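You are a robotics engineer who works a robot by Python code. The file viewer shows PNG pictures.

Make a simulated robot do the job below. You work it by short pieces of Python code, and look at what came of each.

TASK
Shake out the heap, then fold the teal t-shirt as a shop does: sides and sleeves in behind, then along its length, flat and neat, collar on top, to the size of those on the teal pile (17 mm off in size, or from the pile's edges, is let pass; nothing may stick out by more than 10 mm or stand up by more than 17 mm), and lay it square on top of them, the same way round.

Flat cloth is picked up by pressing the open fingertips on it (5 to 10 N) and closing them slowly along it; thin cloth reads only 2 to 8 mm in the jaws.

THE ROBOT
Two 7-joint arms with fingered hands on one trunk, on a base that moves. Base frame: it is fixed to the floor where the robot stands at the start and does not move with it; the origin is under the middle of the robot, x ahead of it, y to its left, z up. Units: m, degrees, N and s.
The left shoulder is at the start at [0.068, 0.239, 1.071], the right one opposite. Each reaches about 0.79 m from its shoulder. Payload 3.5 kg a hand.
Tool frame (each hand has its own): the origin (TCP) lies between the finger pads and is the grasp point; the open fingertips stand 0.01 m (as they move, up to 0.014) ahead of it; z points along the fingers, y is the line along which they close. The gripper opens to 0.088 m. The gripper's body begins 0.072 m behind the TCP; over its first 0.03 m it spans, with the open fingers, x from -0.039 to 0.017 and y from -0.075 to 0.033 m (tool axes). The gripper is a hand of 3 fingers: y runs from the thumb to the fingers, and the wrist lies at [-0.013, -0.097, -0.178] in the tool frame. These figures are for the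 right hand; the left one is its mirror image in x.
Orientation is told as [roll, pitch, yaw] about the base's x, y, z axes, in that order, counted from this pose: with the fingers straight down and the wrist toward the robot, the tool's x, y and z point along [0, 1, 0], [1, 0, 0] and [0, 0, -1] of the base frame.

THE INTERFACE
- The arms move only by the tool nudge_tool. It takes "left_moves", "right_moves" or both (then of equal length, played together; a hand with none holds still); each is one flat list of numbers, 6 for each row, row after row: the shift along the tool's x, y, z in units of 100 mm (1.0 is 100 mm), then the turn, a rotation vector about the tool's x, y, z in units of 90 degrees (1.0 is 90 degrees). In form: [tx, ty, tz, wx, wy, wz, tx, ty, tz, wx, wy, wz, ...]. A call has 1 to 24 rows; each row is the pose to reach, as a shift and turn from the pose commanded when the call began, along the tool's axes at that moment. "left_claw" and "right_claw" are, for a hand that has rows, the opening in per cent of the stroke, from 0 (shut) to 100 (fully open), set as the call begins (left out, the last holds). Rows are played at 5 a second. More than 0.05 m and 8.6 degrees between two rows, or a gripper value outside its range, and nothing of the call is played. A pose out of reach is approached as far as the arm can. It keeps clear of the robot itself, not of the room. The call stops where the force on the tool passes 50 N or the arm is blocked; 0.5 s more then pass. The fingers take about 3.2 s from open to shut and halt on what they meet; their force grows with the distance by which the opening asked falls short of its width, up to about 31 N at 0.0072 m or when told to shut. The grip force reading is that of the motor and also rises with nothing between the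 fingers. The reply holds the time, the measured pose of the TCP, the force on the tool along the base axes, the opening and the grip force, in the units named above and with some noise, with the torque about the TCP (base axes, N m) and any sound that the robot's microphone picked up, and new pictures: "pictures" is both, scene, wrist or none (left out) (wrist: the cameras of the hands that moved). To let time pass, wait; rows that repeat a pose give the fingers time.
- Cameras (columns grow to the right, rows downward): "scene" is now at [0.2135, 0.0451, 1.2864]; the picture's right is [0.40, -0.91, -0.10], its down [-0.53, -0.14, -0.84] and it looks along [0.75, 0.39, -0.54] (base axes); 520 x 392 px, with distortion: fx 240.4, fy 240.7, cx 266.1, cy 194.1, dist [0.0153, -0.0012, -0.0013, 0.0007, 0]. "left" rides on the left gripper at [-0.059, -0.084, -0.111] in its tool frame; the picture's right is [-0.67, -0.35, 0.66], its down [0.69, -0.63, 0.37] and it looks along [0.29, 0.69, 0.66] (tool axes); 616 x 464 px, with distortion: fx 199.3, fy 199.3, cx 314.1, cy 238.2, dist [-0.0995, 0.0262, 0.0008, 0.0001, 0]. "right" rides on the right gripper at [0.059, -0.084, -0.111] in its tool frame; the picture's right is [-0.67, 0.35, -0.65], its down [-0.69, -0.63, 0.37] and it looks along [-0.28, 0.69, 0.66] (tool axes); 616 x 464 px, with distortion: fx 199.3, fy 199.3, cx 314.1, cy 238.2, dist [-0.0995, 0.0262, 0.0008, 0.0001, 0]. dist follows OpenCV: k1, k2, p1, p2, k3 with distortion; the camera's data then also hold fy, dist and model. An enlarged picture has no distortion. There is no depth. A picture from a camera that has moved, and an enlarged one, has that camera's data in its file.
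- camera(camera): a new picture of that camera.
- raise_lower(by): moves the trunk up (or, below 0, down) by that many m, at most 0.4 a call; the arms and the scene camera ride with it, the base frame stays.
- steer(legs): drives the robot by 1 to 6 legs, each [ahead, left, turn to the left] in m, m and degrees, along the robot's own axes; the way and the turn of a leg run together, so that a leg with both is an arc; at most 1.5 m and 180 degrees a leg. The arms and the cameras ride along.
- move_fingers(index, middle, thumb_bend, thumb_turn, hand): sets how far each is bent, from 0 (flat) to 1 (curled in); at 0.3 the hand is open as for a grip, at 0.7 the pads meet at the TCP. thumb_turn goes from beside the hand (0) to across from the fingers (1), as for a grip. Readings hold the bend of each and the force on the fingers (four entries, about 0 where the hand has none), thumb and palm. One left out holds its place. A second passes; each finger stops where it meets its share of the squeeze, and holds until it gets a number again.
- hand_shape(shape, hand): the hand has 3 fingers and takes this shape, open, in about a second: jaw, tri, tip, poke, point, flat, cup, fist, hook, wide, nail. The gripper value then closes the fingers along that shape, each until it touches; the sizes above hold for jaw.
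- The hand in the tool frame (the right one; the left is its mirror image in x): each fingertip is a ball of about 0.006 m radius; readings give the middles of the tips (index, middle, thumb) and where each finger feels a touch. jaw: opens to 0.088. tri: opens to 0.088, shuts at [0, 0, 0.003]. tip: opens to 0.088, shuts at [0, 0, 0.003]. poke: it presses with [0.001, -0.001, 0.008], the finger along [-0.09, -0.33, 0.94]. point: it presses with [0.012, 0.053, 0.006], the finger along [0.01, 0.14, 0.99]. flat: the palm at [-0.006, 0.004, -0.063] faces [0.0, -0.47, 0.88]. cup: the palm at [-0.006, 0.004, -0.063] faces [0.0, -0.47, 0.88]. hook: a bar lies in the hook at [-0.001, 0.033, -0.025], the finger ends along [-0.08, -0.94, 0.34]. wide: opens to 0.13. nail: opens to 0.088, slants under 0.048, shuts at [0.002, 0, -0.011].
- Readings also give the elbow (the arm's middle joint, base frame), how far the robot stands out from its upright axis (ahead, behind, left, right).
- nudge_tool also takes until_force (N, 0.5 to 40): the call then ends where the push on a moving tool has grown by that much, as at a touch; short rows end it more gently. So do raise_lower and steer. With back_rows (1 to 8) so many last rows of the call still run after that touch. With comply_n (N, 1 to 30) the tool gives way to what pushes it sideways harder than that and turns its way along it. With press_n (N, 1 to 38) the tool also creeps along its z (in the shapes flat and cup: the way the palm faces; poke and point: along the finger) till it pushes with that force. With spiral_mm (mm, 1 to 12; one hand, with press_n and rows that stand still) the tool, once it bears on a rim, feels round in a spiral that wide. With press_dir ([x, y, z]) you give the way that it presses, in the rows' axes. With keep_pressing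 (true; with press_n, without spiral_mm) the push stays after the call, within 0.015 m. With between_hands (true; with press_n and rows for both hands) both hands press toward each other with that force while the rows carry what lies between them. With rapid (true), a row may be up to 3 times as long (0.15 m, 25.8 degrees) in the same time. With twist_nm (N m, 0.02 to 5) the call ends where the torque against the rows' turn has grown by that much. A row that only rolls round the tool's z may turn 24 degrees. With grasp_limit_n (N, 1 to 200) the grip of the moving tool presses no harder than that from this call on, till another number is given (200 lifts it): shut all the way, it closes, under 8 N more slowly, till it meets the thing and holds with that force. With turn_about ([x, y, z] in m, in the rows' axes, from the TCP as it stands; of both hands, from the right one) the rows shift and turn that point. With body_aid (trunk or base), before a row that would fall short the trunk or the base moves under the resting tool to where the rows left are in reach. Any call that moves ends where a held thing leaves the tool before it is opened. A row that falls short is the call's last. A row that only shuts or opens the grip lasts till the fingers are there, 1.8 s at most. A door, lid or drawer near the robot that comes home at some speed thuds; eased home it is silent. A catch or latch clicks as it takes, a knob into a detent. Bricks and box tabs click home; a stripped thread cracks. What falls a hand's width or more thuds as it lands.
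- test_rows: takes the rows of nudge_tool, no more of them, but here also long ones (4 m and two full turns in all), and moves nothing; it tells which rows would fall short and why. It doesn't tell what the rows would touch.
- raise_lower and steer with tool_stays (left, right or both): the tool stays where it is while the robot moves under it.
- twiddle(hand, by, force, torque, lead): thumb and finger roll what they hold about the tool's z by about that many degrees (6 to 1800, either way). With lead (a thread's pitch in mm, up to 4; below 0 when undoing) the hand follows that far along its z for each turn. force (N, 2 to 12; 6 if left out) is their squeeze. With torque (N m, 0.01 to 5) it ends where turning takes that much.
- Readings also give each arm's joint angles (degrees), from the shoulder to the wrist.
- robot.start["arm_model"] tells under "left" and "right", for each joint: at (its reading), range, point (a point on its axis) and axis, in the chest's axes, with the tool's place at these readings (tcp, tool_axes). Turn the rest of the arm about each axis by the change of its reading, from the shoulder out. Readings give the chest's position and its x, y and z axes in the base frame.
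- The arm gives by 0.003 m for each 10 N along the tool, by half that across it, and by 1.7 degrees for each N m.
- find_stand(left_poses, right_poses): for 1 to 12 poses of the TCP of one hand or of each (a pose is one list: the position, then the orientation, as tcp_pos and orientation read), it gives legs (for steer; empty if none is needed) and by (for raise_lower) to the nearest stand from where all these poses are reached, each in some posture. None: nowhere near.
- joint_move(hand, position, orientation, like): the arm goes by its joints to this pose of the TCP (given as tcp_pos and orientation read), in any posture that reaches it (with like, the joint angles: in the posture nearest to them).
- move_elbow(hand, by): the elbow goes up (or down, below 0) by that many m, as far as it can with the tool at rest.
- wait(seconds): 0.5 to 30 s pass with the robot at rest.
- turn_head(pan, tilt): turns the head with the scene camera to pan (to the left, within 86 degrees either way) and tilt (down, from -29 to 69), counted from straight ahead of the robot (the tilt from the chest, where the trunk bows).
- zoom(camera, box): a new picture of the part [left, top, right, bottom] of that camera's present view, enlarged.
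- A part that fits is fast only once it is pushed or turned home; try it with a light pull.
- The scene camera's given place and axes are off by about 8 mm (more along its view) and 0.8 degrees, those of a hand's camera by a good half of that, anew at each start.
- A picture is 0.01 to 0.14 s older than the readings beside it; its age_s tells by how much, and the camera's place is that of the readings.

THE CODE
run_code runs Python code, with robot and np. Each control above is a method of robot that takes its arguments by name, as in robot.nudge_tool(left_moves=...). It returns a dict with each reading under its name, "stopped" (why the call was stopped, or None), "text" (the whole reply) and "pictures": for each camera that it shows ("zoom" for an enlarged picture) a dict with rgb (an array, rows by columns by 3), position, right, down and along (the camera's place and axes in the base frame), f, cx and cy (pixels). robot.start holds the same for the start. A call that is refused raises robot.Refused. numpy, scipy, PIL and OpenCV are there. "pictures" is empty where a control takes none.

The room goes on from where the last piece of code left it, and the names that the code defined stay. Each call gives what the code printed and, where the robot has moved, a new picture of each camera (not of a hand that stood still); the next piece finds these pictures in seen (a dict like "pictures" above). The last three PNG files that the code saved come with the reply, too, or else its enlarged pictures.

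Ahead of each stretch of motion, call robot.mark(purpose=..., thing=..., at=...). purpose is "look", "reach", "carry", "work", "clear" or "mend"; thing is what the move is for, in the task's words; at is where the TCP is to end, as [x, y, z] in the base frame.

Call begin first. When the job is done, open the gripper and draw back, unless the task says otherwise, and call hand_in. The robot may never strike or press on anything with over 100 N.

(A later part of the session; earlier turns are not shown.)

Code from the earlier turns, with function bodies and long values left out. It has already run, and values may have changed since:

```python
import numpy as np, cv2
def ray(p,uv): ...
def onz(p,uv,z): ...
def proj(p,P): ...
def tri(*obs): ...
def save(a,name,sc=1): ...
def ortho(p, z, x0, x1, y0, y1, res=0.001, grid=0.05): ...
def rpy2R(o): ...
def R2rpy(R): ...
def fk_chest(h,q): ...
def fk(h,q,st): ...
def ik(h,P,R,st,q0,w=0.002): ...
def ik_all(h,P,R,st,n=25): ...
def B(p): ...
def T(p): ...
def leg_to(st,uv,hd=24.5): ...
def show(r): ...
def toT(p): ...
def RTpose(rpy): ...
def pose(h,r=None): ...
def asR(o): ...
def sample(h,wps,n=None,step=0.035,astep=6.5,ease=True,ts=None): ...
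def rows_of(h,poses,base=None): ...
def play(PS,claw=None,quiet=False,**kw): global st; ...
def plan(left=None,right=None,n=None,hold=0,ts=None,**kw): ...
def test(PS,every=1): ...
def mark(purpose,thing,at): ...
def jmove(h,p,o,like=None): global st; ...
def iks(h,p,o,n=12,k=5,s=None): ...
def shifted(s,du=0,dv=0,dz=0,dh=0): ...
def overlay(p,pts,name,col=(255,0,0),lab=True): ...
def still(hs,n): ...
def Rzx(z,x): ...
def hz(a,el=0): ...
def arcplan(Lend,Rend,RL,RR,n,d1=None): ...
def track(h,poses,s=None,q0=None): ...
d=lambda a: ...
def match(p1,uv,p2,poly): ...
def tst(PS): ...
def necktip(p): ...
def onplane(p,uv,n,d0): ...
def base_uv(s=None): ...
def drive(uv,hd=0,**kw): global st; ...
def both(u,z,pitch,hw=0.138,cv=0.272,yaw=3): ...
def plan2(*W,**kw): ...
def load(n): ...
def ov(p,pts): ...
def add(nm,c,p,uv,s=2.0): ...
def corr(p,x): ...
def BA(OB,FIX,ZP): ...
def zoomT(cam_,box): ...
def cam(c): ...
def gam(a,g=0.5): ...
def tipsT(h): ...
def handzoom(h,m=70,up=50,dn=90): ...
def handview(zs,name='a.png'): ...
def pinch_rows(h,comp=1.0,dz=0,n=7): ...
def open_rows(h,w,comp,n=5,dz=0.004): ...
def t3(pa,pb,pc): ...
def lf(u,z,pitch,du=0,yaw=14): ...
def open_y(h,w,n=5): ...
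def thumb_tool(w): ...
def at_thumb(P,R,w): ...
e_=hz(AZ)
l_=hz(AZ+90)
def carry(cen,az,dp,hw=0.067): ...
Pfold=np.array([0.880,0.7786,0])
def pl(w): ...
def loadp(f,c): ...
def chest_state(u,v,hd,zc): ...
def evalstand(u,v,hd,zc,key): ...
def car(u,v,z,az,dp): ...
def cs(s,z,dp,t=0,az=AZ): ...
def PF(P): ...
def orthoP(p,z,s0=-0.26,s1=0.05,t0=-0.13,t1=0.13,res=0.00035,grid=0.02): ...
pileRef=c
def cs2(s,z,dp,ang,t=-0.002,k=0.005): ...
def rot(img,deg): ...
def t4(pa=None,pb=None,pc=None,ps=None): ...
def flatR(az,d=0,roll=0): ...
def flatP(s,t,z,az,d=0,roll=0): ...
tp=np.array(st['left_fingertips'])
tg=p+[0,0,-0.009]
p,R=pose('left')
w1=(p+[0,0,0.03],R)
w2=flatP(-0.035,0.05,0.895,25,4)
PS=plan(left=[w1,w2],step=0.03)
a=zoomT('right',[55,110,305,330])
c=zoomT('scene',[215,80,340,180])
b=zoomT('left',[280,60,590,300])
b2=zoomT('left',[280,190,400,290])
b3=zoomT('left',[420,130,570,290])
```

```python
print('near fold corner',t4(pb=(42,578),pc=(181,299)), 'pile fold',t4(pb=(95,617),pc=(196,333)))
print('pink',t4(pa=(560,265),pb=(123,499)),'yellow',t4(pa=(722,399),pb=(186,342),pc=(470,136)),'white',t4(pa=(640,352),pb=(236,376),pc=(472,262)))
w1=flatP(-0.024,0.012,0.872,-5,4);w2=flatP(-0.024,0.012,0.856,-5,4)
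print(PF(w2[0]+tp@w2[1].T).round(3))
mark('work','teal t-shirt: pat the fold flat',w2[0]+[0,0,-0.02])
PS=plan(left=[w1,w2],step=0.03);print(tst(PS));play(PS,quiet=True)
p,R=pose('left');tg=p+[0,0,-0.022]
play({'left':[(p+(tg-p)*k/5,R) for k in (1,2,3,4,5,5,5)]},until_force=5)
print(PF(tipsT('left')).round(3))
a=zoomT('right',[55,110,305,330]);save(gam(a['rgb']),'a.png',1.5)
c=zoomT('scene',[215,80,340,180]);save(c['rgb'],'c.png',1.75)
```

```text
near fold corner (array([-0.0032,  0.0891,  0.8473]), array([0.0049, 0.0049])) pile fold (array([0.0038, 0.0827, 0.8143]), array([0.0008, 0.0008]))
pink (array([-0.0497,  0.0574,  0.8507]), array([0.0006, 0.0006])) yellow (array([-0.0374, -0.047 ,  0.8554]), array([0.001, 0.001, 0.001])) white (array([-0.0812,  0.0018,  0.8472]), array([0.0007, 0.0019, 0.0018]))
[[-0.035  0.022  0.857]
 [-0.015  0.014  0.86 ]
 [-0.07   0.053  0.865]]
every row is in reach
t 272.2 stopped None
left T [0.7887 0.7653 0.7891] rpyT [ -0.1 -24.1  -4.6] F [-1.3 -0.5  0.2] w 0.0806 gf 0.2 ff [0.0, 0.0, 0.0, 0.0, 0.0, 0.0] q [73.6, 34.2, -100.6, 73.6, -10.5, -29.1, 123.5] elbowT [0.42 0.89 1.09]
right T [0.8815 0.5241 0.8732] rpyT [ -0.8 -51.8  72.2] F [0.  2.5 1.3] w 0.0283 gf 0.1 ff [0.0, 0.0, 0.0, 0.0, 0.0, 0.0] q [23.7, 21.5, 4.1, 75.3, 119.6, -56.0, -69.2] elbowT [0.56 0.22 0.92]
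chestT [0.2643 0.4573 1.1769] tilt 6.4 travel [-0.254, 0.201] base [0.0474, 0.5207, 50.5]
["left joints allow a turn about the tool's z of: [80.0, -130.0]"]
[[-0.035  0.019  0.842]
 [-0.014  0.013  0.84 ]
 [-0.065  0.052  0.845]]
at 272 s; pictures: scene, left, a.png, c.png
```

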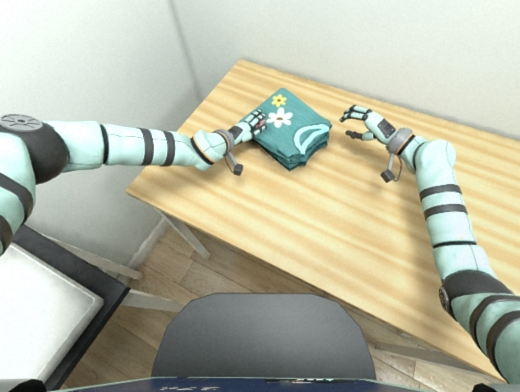

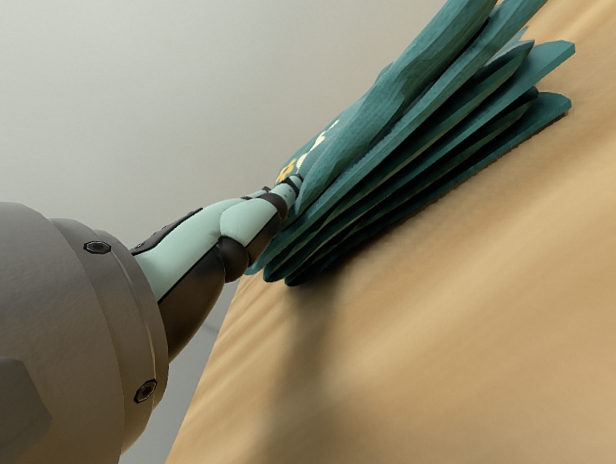

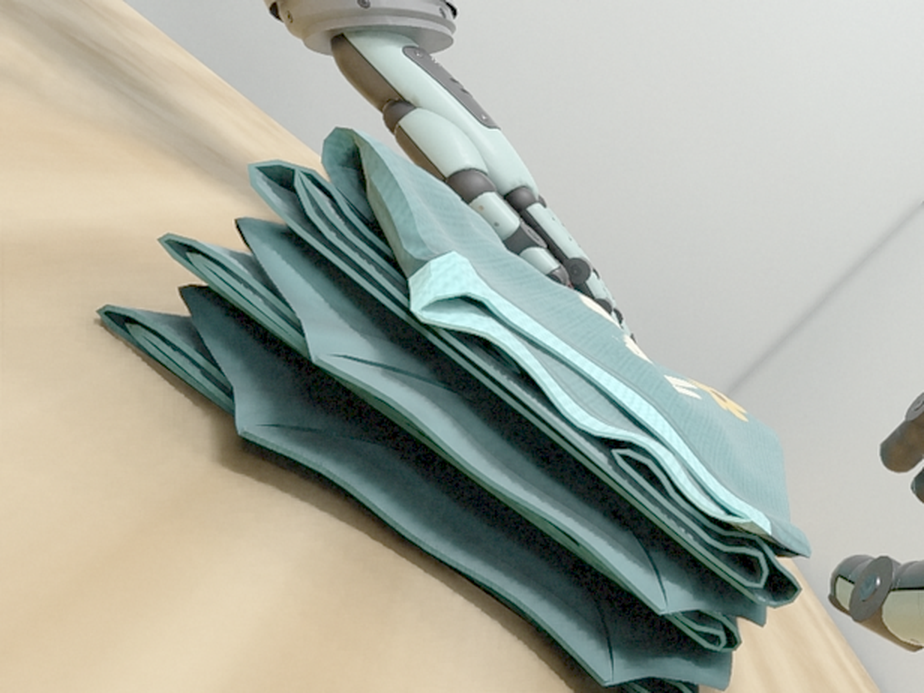

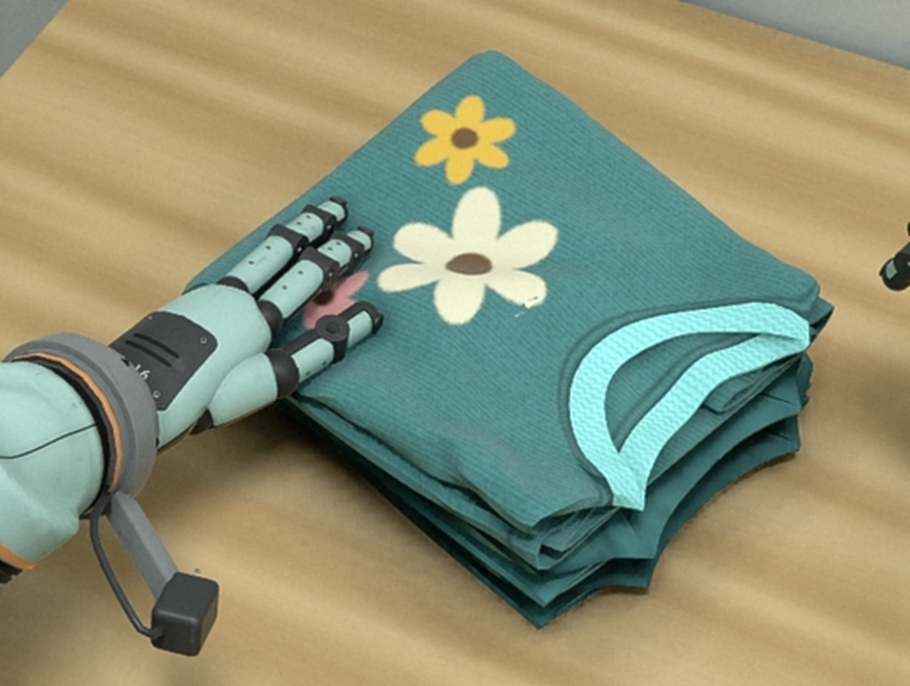

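```python
p,R=pose('left')
w0=(p+[0,0,0.034],R);w1=flatP(-0.026,-0.080,0.874,-12,8);w2=flatP(-0.026,-0.080,0.858,-12,8)
print(PF(w2[0]+tp@w2[1].T).round(3))
mark('work','teal t-shirt: pat the fold flat',w2[0]+[0,0,-0.02])
PS=plan(left=[w0,w1,w2],step=0.03);print(tst(PS));play(PS,quiet=True)
p,R=pose('left');tg=p+[0,0,-0.025]
play({'left':[(p+(tg-p)*k/5,R) for k in (1,2,3,4,5,5,5,5)]},until_force=5)
print(PF(tipsT('left')).round(3))
a=zoomT('right',[55,110,305,330]);save(gam(a['rgb']),'a.png',1.5)
c=zoomT('scene',[215,80,340,180]);save(c['rgb'],'c.png',1.75)
```

```text
[[-0.035 -0.069  0.86 ]
 [-0.017 -0.079  0.862]
 [-0.067 -0.034  0.87 ]]
every row is in reach
t 276.8 stopped None
left T [0.8749 0.7486 0.7938] rpyT [ -0.1 -20.3 -12. ] F [-1.8 -2.   2.8] w 0.0 gf 0.1 ff [0.0, 0.0, 0.1, 0.0, 0.1, 0.0] q [76.9, 12.4, -100.9, 29.8, -7.0, 6.4, 104.2] elbowT [0.47 0.79 1.07]
right T [0.8815 0.5238 0.8731] rpyT [ -0.8 -51.9  72.2] F [0.4 2.3 1.7] w 0.0283 gf 0.0 ff [0.1, 0.0, 0.0, 0.0, 0.0, 0.0] q [23.7, 21.5, 4.1, 75.3, 119.6, -56.0, -69.2] elbowT [0.56 0.22 0.92]
chestT [0.2644 0.4569 1.1769] tilt 6.4 travel [-0.254, 0.201] base [0.0474, 0.5207, 50.5]
["left joints allow a turn about the tool's z of: [0.0, -60.0]"]
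[[-0.036 -0.072  0.84 ]
 [-0.016 -0.08   0.84 ]
 [-0.062 -0.035  0.848]]
at 277 s; pictures: scene, left, a.png, c.png
```

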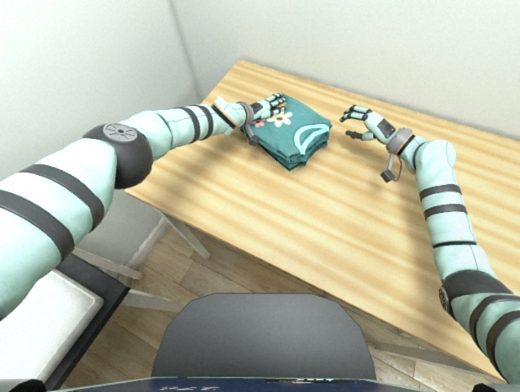

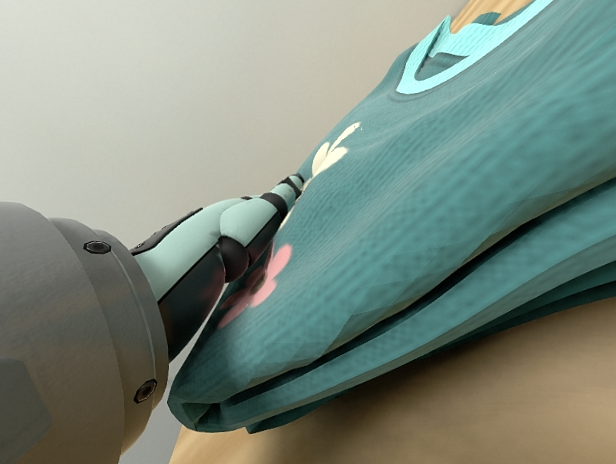

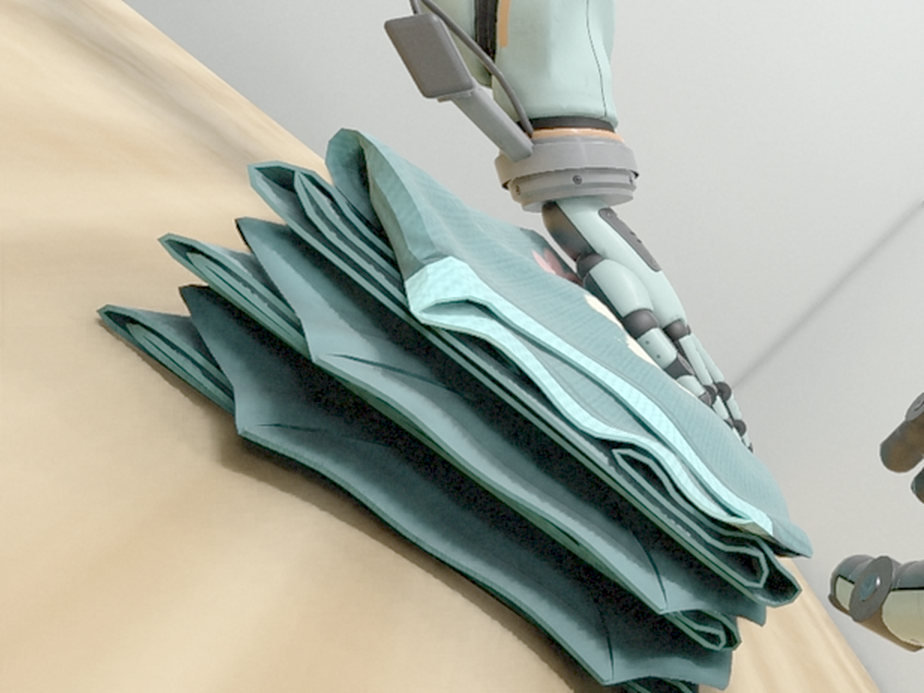

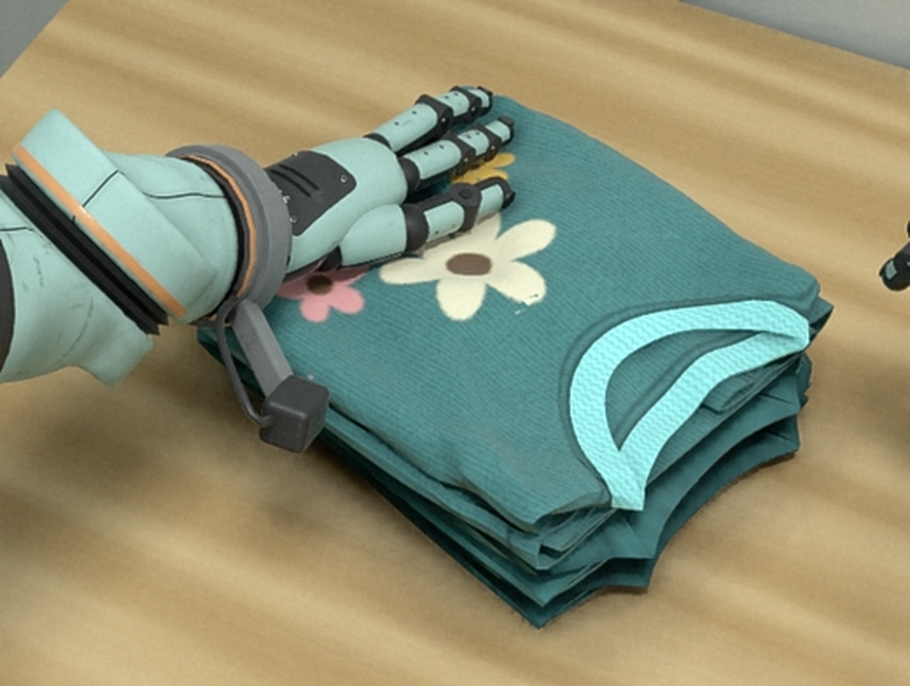

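```python
p,R=pose('left')
w0=(p+[0,0,0.045]+0.004*l_,R);w1=flatP(-0.03,0.165,0.94,0,12)
mark('clear','teal t-shirt',w1[0])
PS=plan(left=[w0,w1],step=0.035);print(tst(PS));play(PS)
a=zoomT('right',[55,110,305,330]);save(gam(a['rgb']),'a.png',1.5)
c=zoomT('scene',[215,80,340,180]);save(c['rgb'],'c.png',1.75)
L=cam('left');q=np.array([proj(L,Pfold+s*e_+t*l_+[0,0,z]) for s in(-0.23,0.02) for t in(-0.1,0.1) for z in(0.78,0.86)]).reshape(-1,2);box=np.r_[q.min(0)-5,q.max(0)+5];print(box)
b=zoomT('left',box);save(gam(b['rgb']),'b.png',1.5)
```

```text
every row is in reach
t 280.3 stopped None
left T [0.6328 0.7937 0.9061] rpyT [  0.2 -15.8   0. ] F [-1.  -0.8 -0.1] w 0.0 gf 0.0 ff [0.0, 0.0, 0.0, 0.0, 0.0, 0.0] q [103.0, 61.0, -125.7, 123.7, 11.3, -49.3, 132.1] elbowT [0.35 0.95 1.26]
right T [0.8815 0.5245 0.873 ] rpyT [ -0.8 -51.8  72.2] F [-0.5  1.5  0.2] w 0.0283 gf 0.1 ff [0.1, 0.0, 0.0, 0.0, 0.0, 0.1] q [23.8, 21.5, 4.1, 75.4, 119.6, -55.9, -69.1] elbowT [0.56 0.22 0.92]
chestT [0.2641 0.4576 1.1764] tilt 6.4 travel [-0.254, 0.201] base [0.0474, 0.5207, 50.5]
["left joints allow a turn about the tool's z of: [310.0, -60.0]"]
[305.1931  82.5718 503.9974 263.3146]
at 280 s; pictures: scene, left, a.png, c.png, b.png
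```

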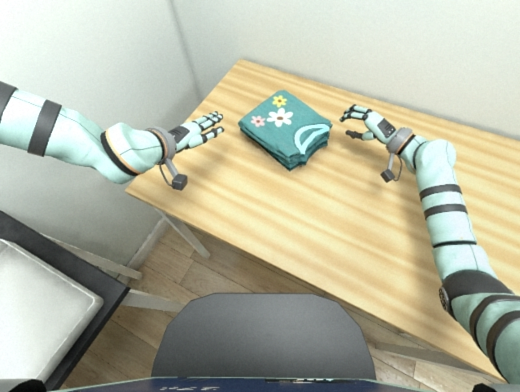

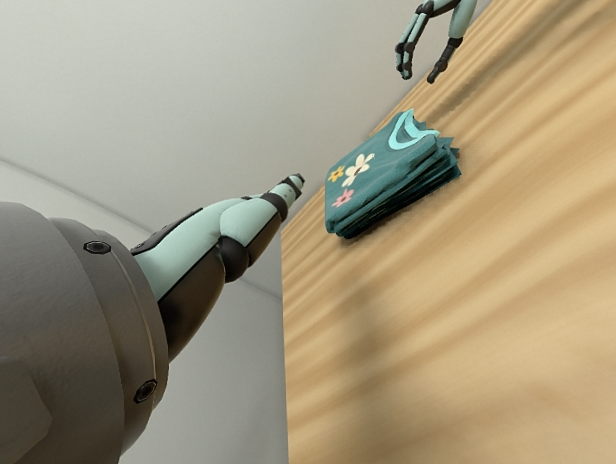

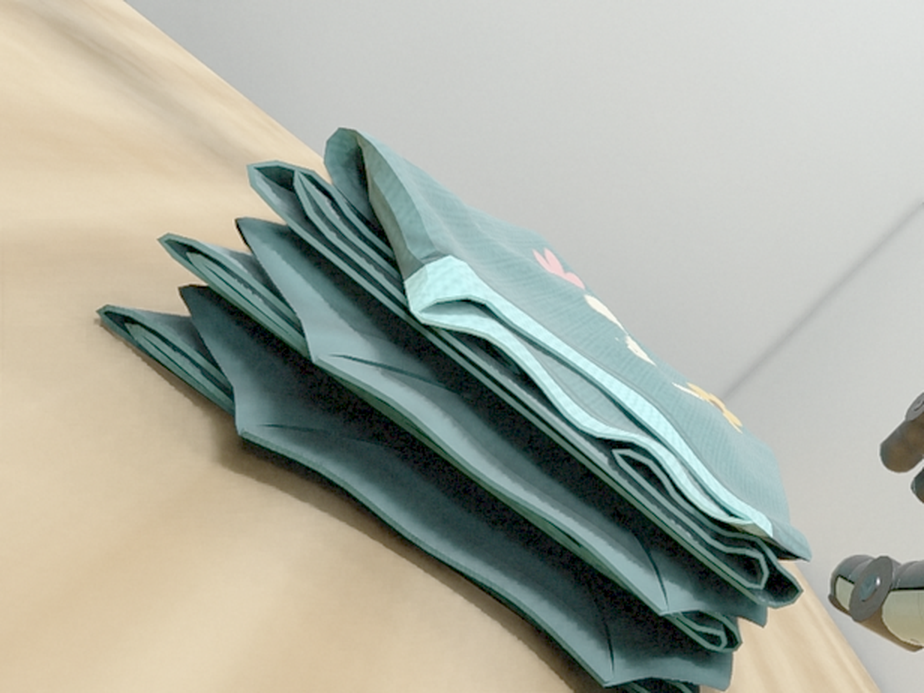

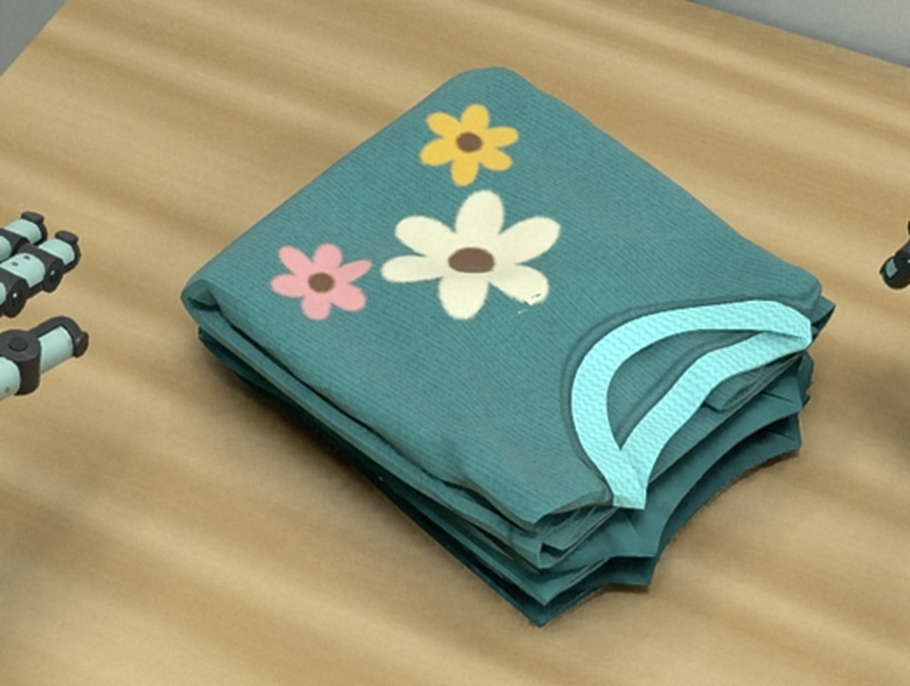

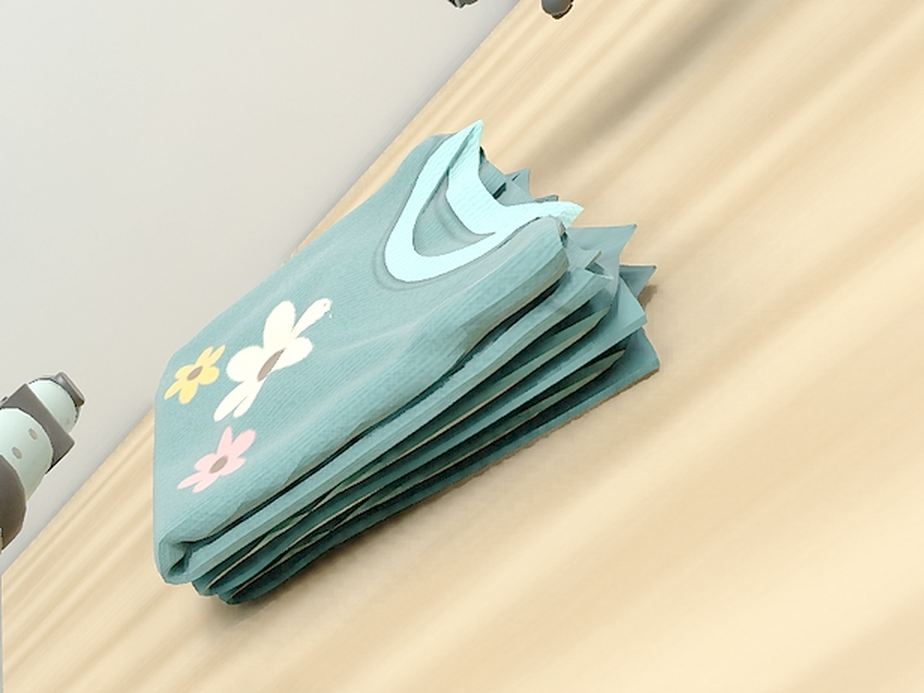

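```python
for k,v in {'pink':dict(pa=(556,270),pb=(219,465),pc=(322,282)),'white':dict(pa=(640,352),pb=(270,366),pc=(471,260)),'yellow':dict(pa=(714,402),pb=(195,373),pc=(469,142)),
 'shoulderL':dict(pa=(355,132),pb=(560,246),pc=(535,525)),'hemL':dict(pa=(250,175),pb=(612,279),pc=(540,570)),'neckL':dict(pa=(418,320),pb=(584,208),pc=(645,508)),'neckR':dict(pa=(770,532),pb=(483,121),pc=(809,348)),
 'foldL top':dict(pb=(159,545),pc=(188,284)),'foldL out':dict(pb=(165,580),pc=(181,298)),'pile foldL':dict(pb=(193,585),pc=(198,333)),'pile hemL':dict(pa=(161,237),pb=(647,320),pc=(543,603)),'shR':dict(pa=(808,558),pc=(820,298)),'hemR':dict(pa=(800,590),pc=(834,309))}.items():
    print(k,*t4(**v))
# outline by silhouettes
for nm,pic,z,pts in (('shirt',c,0.843,[(220,250),(290,195),(360,145),(450,78),(500,68),(560,103),(610,138),(680,190),(750,243),(810,272)]),('pile',pileRef,0.815,[(240,282),(300,232),(370,172),(440,127),(470,127),(540,163),(620,202),(700,248),(780,298)])):
    print(nm,[PF(onz(pic,np.array(u)/1.75,z))[:2].round(3).tolist() for u in pts])
o1=orthoP(c,0.845);o2=orthoP(pileRef,0.818)
save(o1,'o1.png');save(o2,'o2.png')
```

```text
pink [-0.0431  0.0561  0.8479] [0.0028 0.0006 0.003 ]
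white [-0.0785  0.0026  0.8461] [0.0007 0.0012 0.0007]
yellow [-0.0373 -0.0448  0.8511] [0.0012 0.0004 0.0012]
shoulderL [-0.1835  0.0891  0.8479] [0.0012 0.0001 0.0012]
hemL [-0.1902  0.0912  0.8263] [0.0006 0.0009 0.0007]
neckL [-0.203   0.0427  0.8273] [0.0005 0.0007 0.0008]
neckR [-0.2087 -0.0579  0.8416] [0.0033 0.0007 0.0031]
foldL top [-0.01    0.0948  0.8563] [0.0013 0.0013]
foldL out [0.0047 0.0886 0.8354] [0.0001 0.0001]
pile foldL [-0.0048  0.0909  0.8248] [0.0011 0.0011]
pile hemL [-0.193   0.0904  0.8043] [0.0009 0.0005 0.001 ]
shR [-0.1962 -0.0804  0.8422] [0.0012 0.0012]
hemR [-0.2009 -0.085   0.8343] [0.0001 0.0001]
shirt [[[0.006, 0.064, 0.843]], [[0.006, 0.021, 0.843]], [[0.004, -0.021, 0.843]], [[0.002, -0.08, 0.843]], [[-0.01, -0.099, 0.843]], [[-0.045, -0.099, 0.843]], [[-0.075, -0.096, 0.843]], [[-0.117, -0.09, 0.843]], [[-0.157, -0.084, 0.843]], [[-0.185, -0.087, 0.843]]]
pile [[[0.01, 0.051, 0.815]], [[0.011, 0.012, 0.815]], [[0.013, -0.037, 0.815]], [[0.008, -0.08, 0.815]], [[-0.003, -0.089, 0.815]], [[-0.042, -0.092, 0.815]], [[-0.084, -0.096, 0.815]], [[-0.128, -0.097, 0.815]], [[-0.171, -0.095, 0.815]]]
at 280 s; pictures: o1.png, o2.png
```

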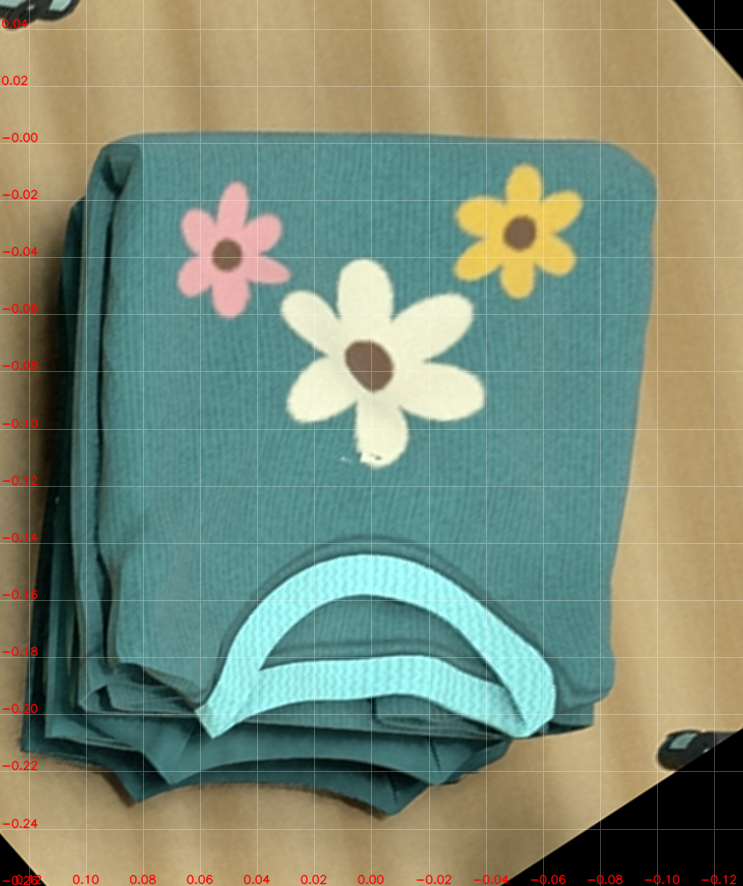

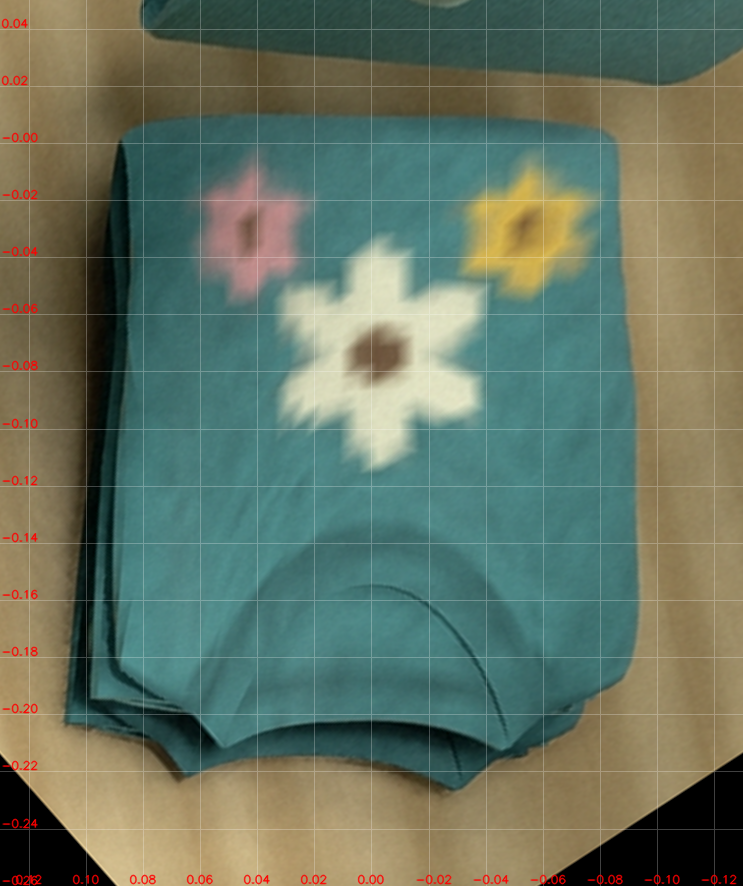

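```python
pl,Rl=pose('left');pr,Rr_=pose('right')
wl=(pl+[-0.01,0.0,0.08],Rl);wr=(pr+[-0.09,-0.13,0.11],Rr_)
PS=plan(left=[wl],right=[wr]);print(tst(PS))
mark('clear','teal t-shirt',wr[0])
st=robot.hand_shape(shape='jaw',hand='left')
play(PS,claw={'left':100,'right':100})
c2=zoomT('scene',[215,80,340,180]);save(c2['rgb'],'c.png',1.75)
Rr=cam('right');q=np.array([proj(Rr,Pfold+s*e_+t*l_+[0,0,z]) for s in(-0.23,0.02) for t in(-0.1,0.1) for z in(0.78,0.86)]).reshape(-1,2);box=np.r_[q.min(0)-5,q.max(0)+5];print(box)
a2=zoomT('right',box);save(gam(a2['rgb']),'a.png',1.5)
```

```text
every row is in reach
t 283.4 stopped None
left T [0.6225 0.7933 0.9857] rpyT [  0.2 -15.8   0. ] F [-0.5 -1.2 -2.4] w 0.0816 gf 0.0 ff [0.1, 0.0, 0.0, 0.1, 0.0, 0.0] q [116.3, 69.3, -126.5, 131.1, 24.7, -44.5, 121.1] elbowT [0.31 0.95 1.32]
right T [0.7914 0.3942 0.9817] rpyT [ -0.8 -51.8  72.1] F [1.1 3.  0.9] w 0.0864 gf 0.1 ff [0.0, 0.0, 0.0, 0.0, 0.1, 0.0] q [-0.4, 38.5, 14.9, 112.3, 124.7, -54.6, -47.2] elbowT [0.49 0.08 0.94]
chestT [0.2632 0.4568 1.177 ] tilt 6.3 travel [-0.254, 0.201] base [0.0474, 0.5207, 50.5]
["left joints allow a turn about the tool's z of: [320.0, -50.0]", "right joints allow a turn about the tool's z of: [20.0, -220.0]"]
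[100.9927 224.8418 268.2702 373.8087]
at 284 s; pictures: scene, right, left, c.png, a.png
```

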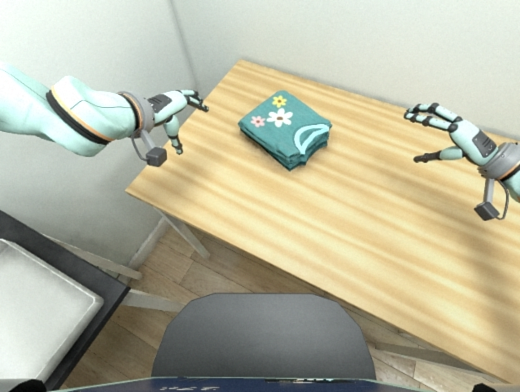

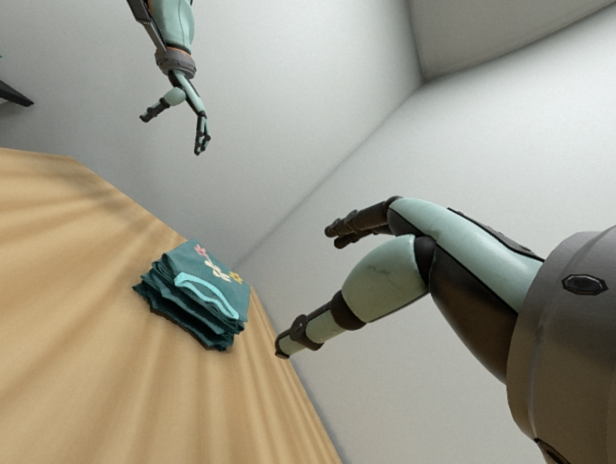

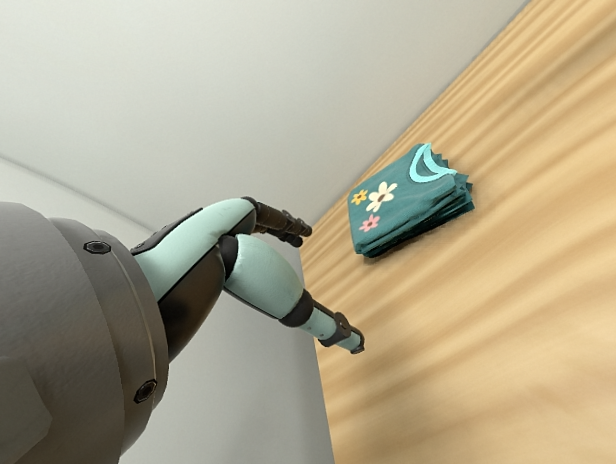

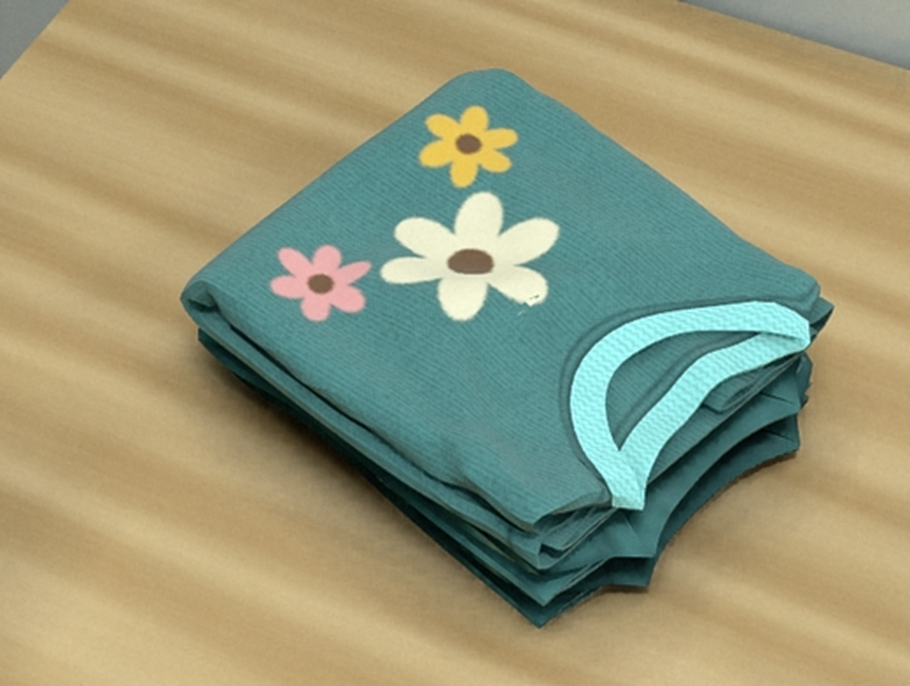

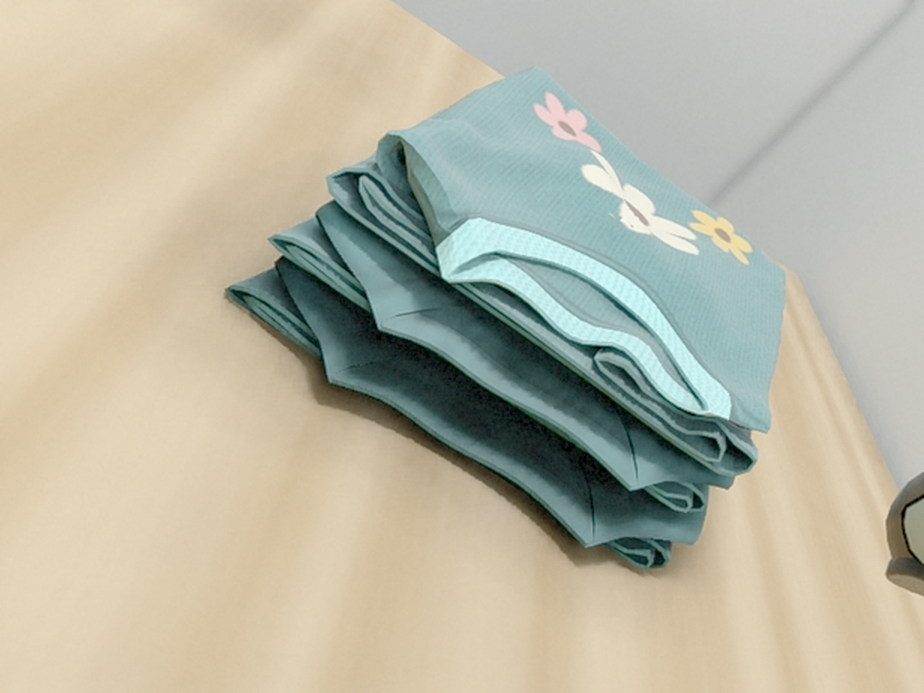

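Request:
hand_in()

```text
Handed in.
```

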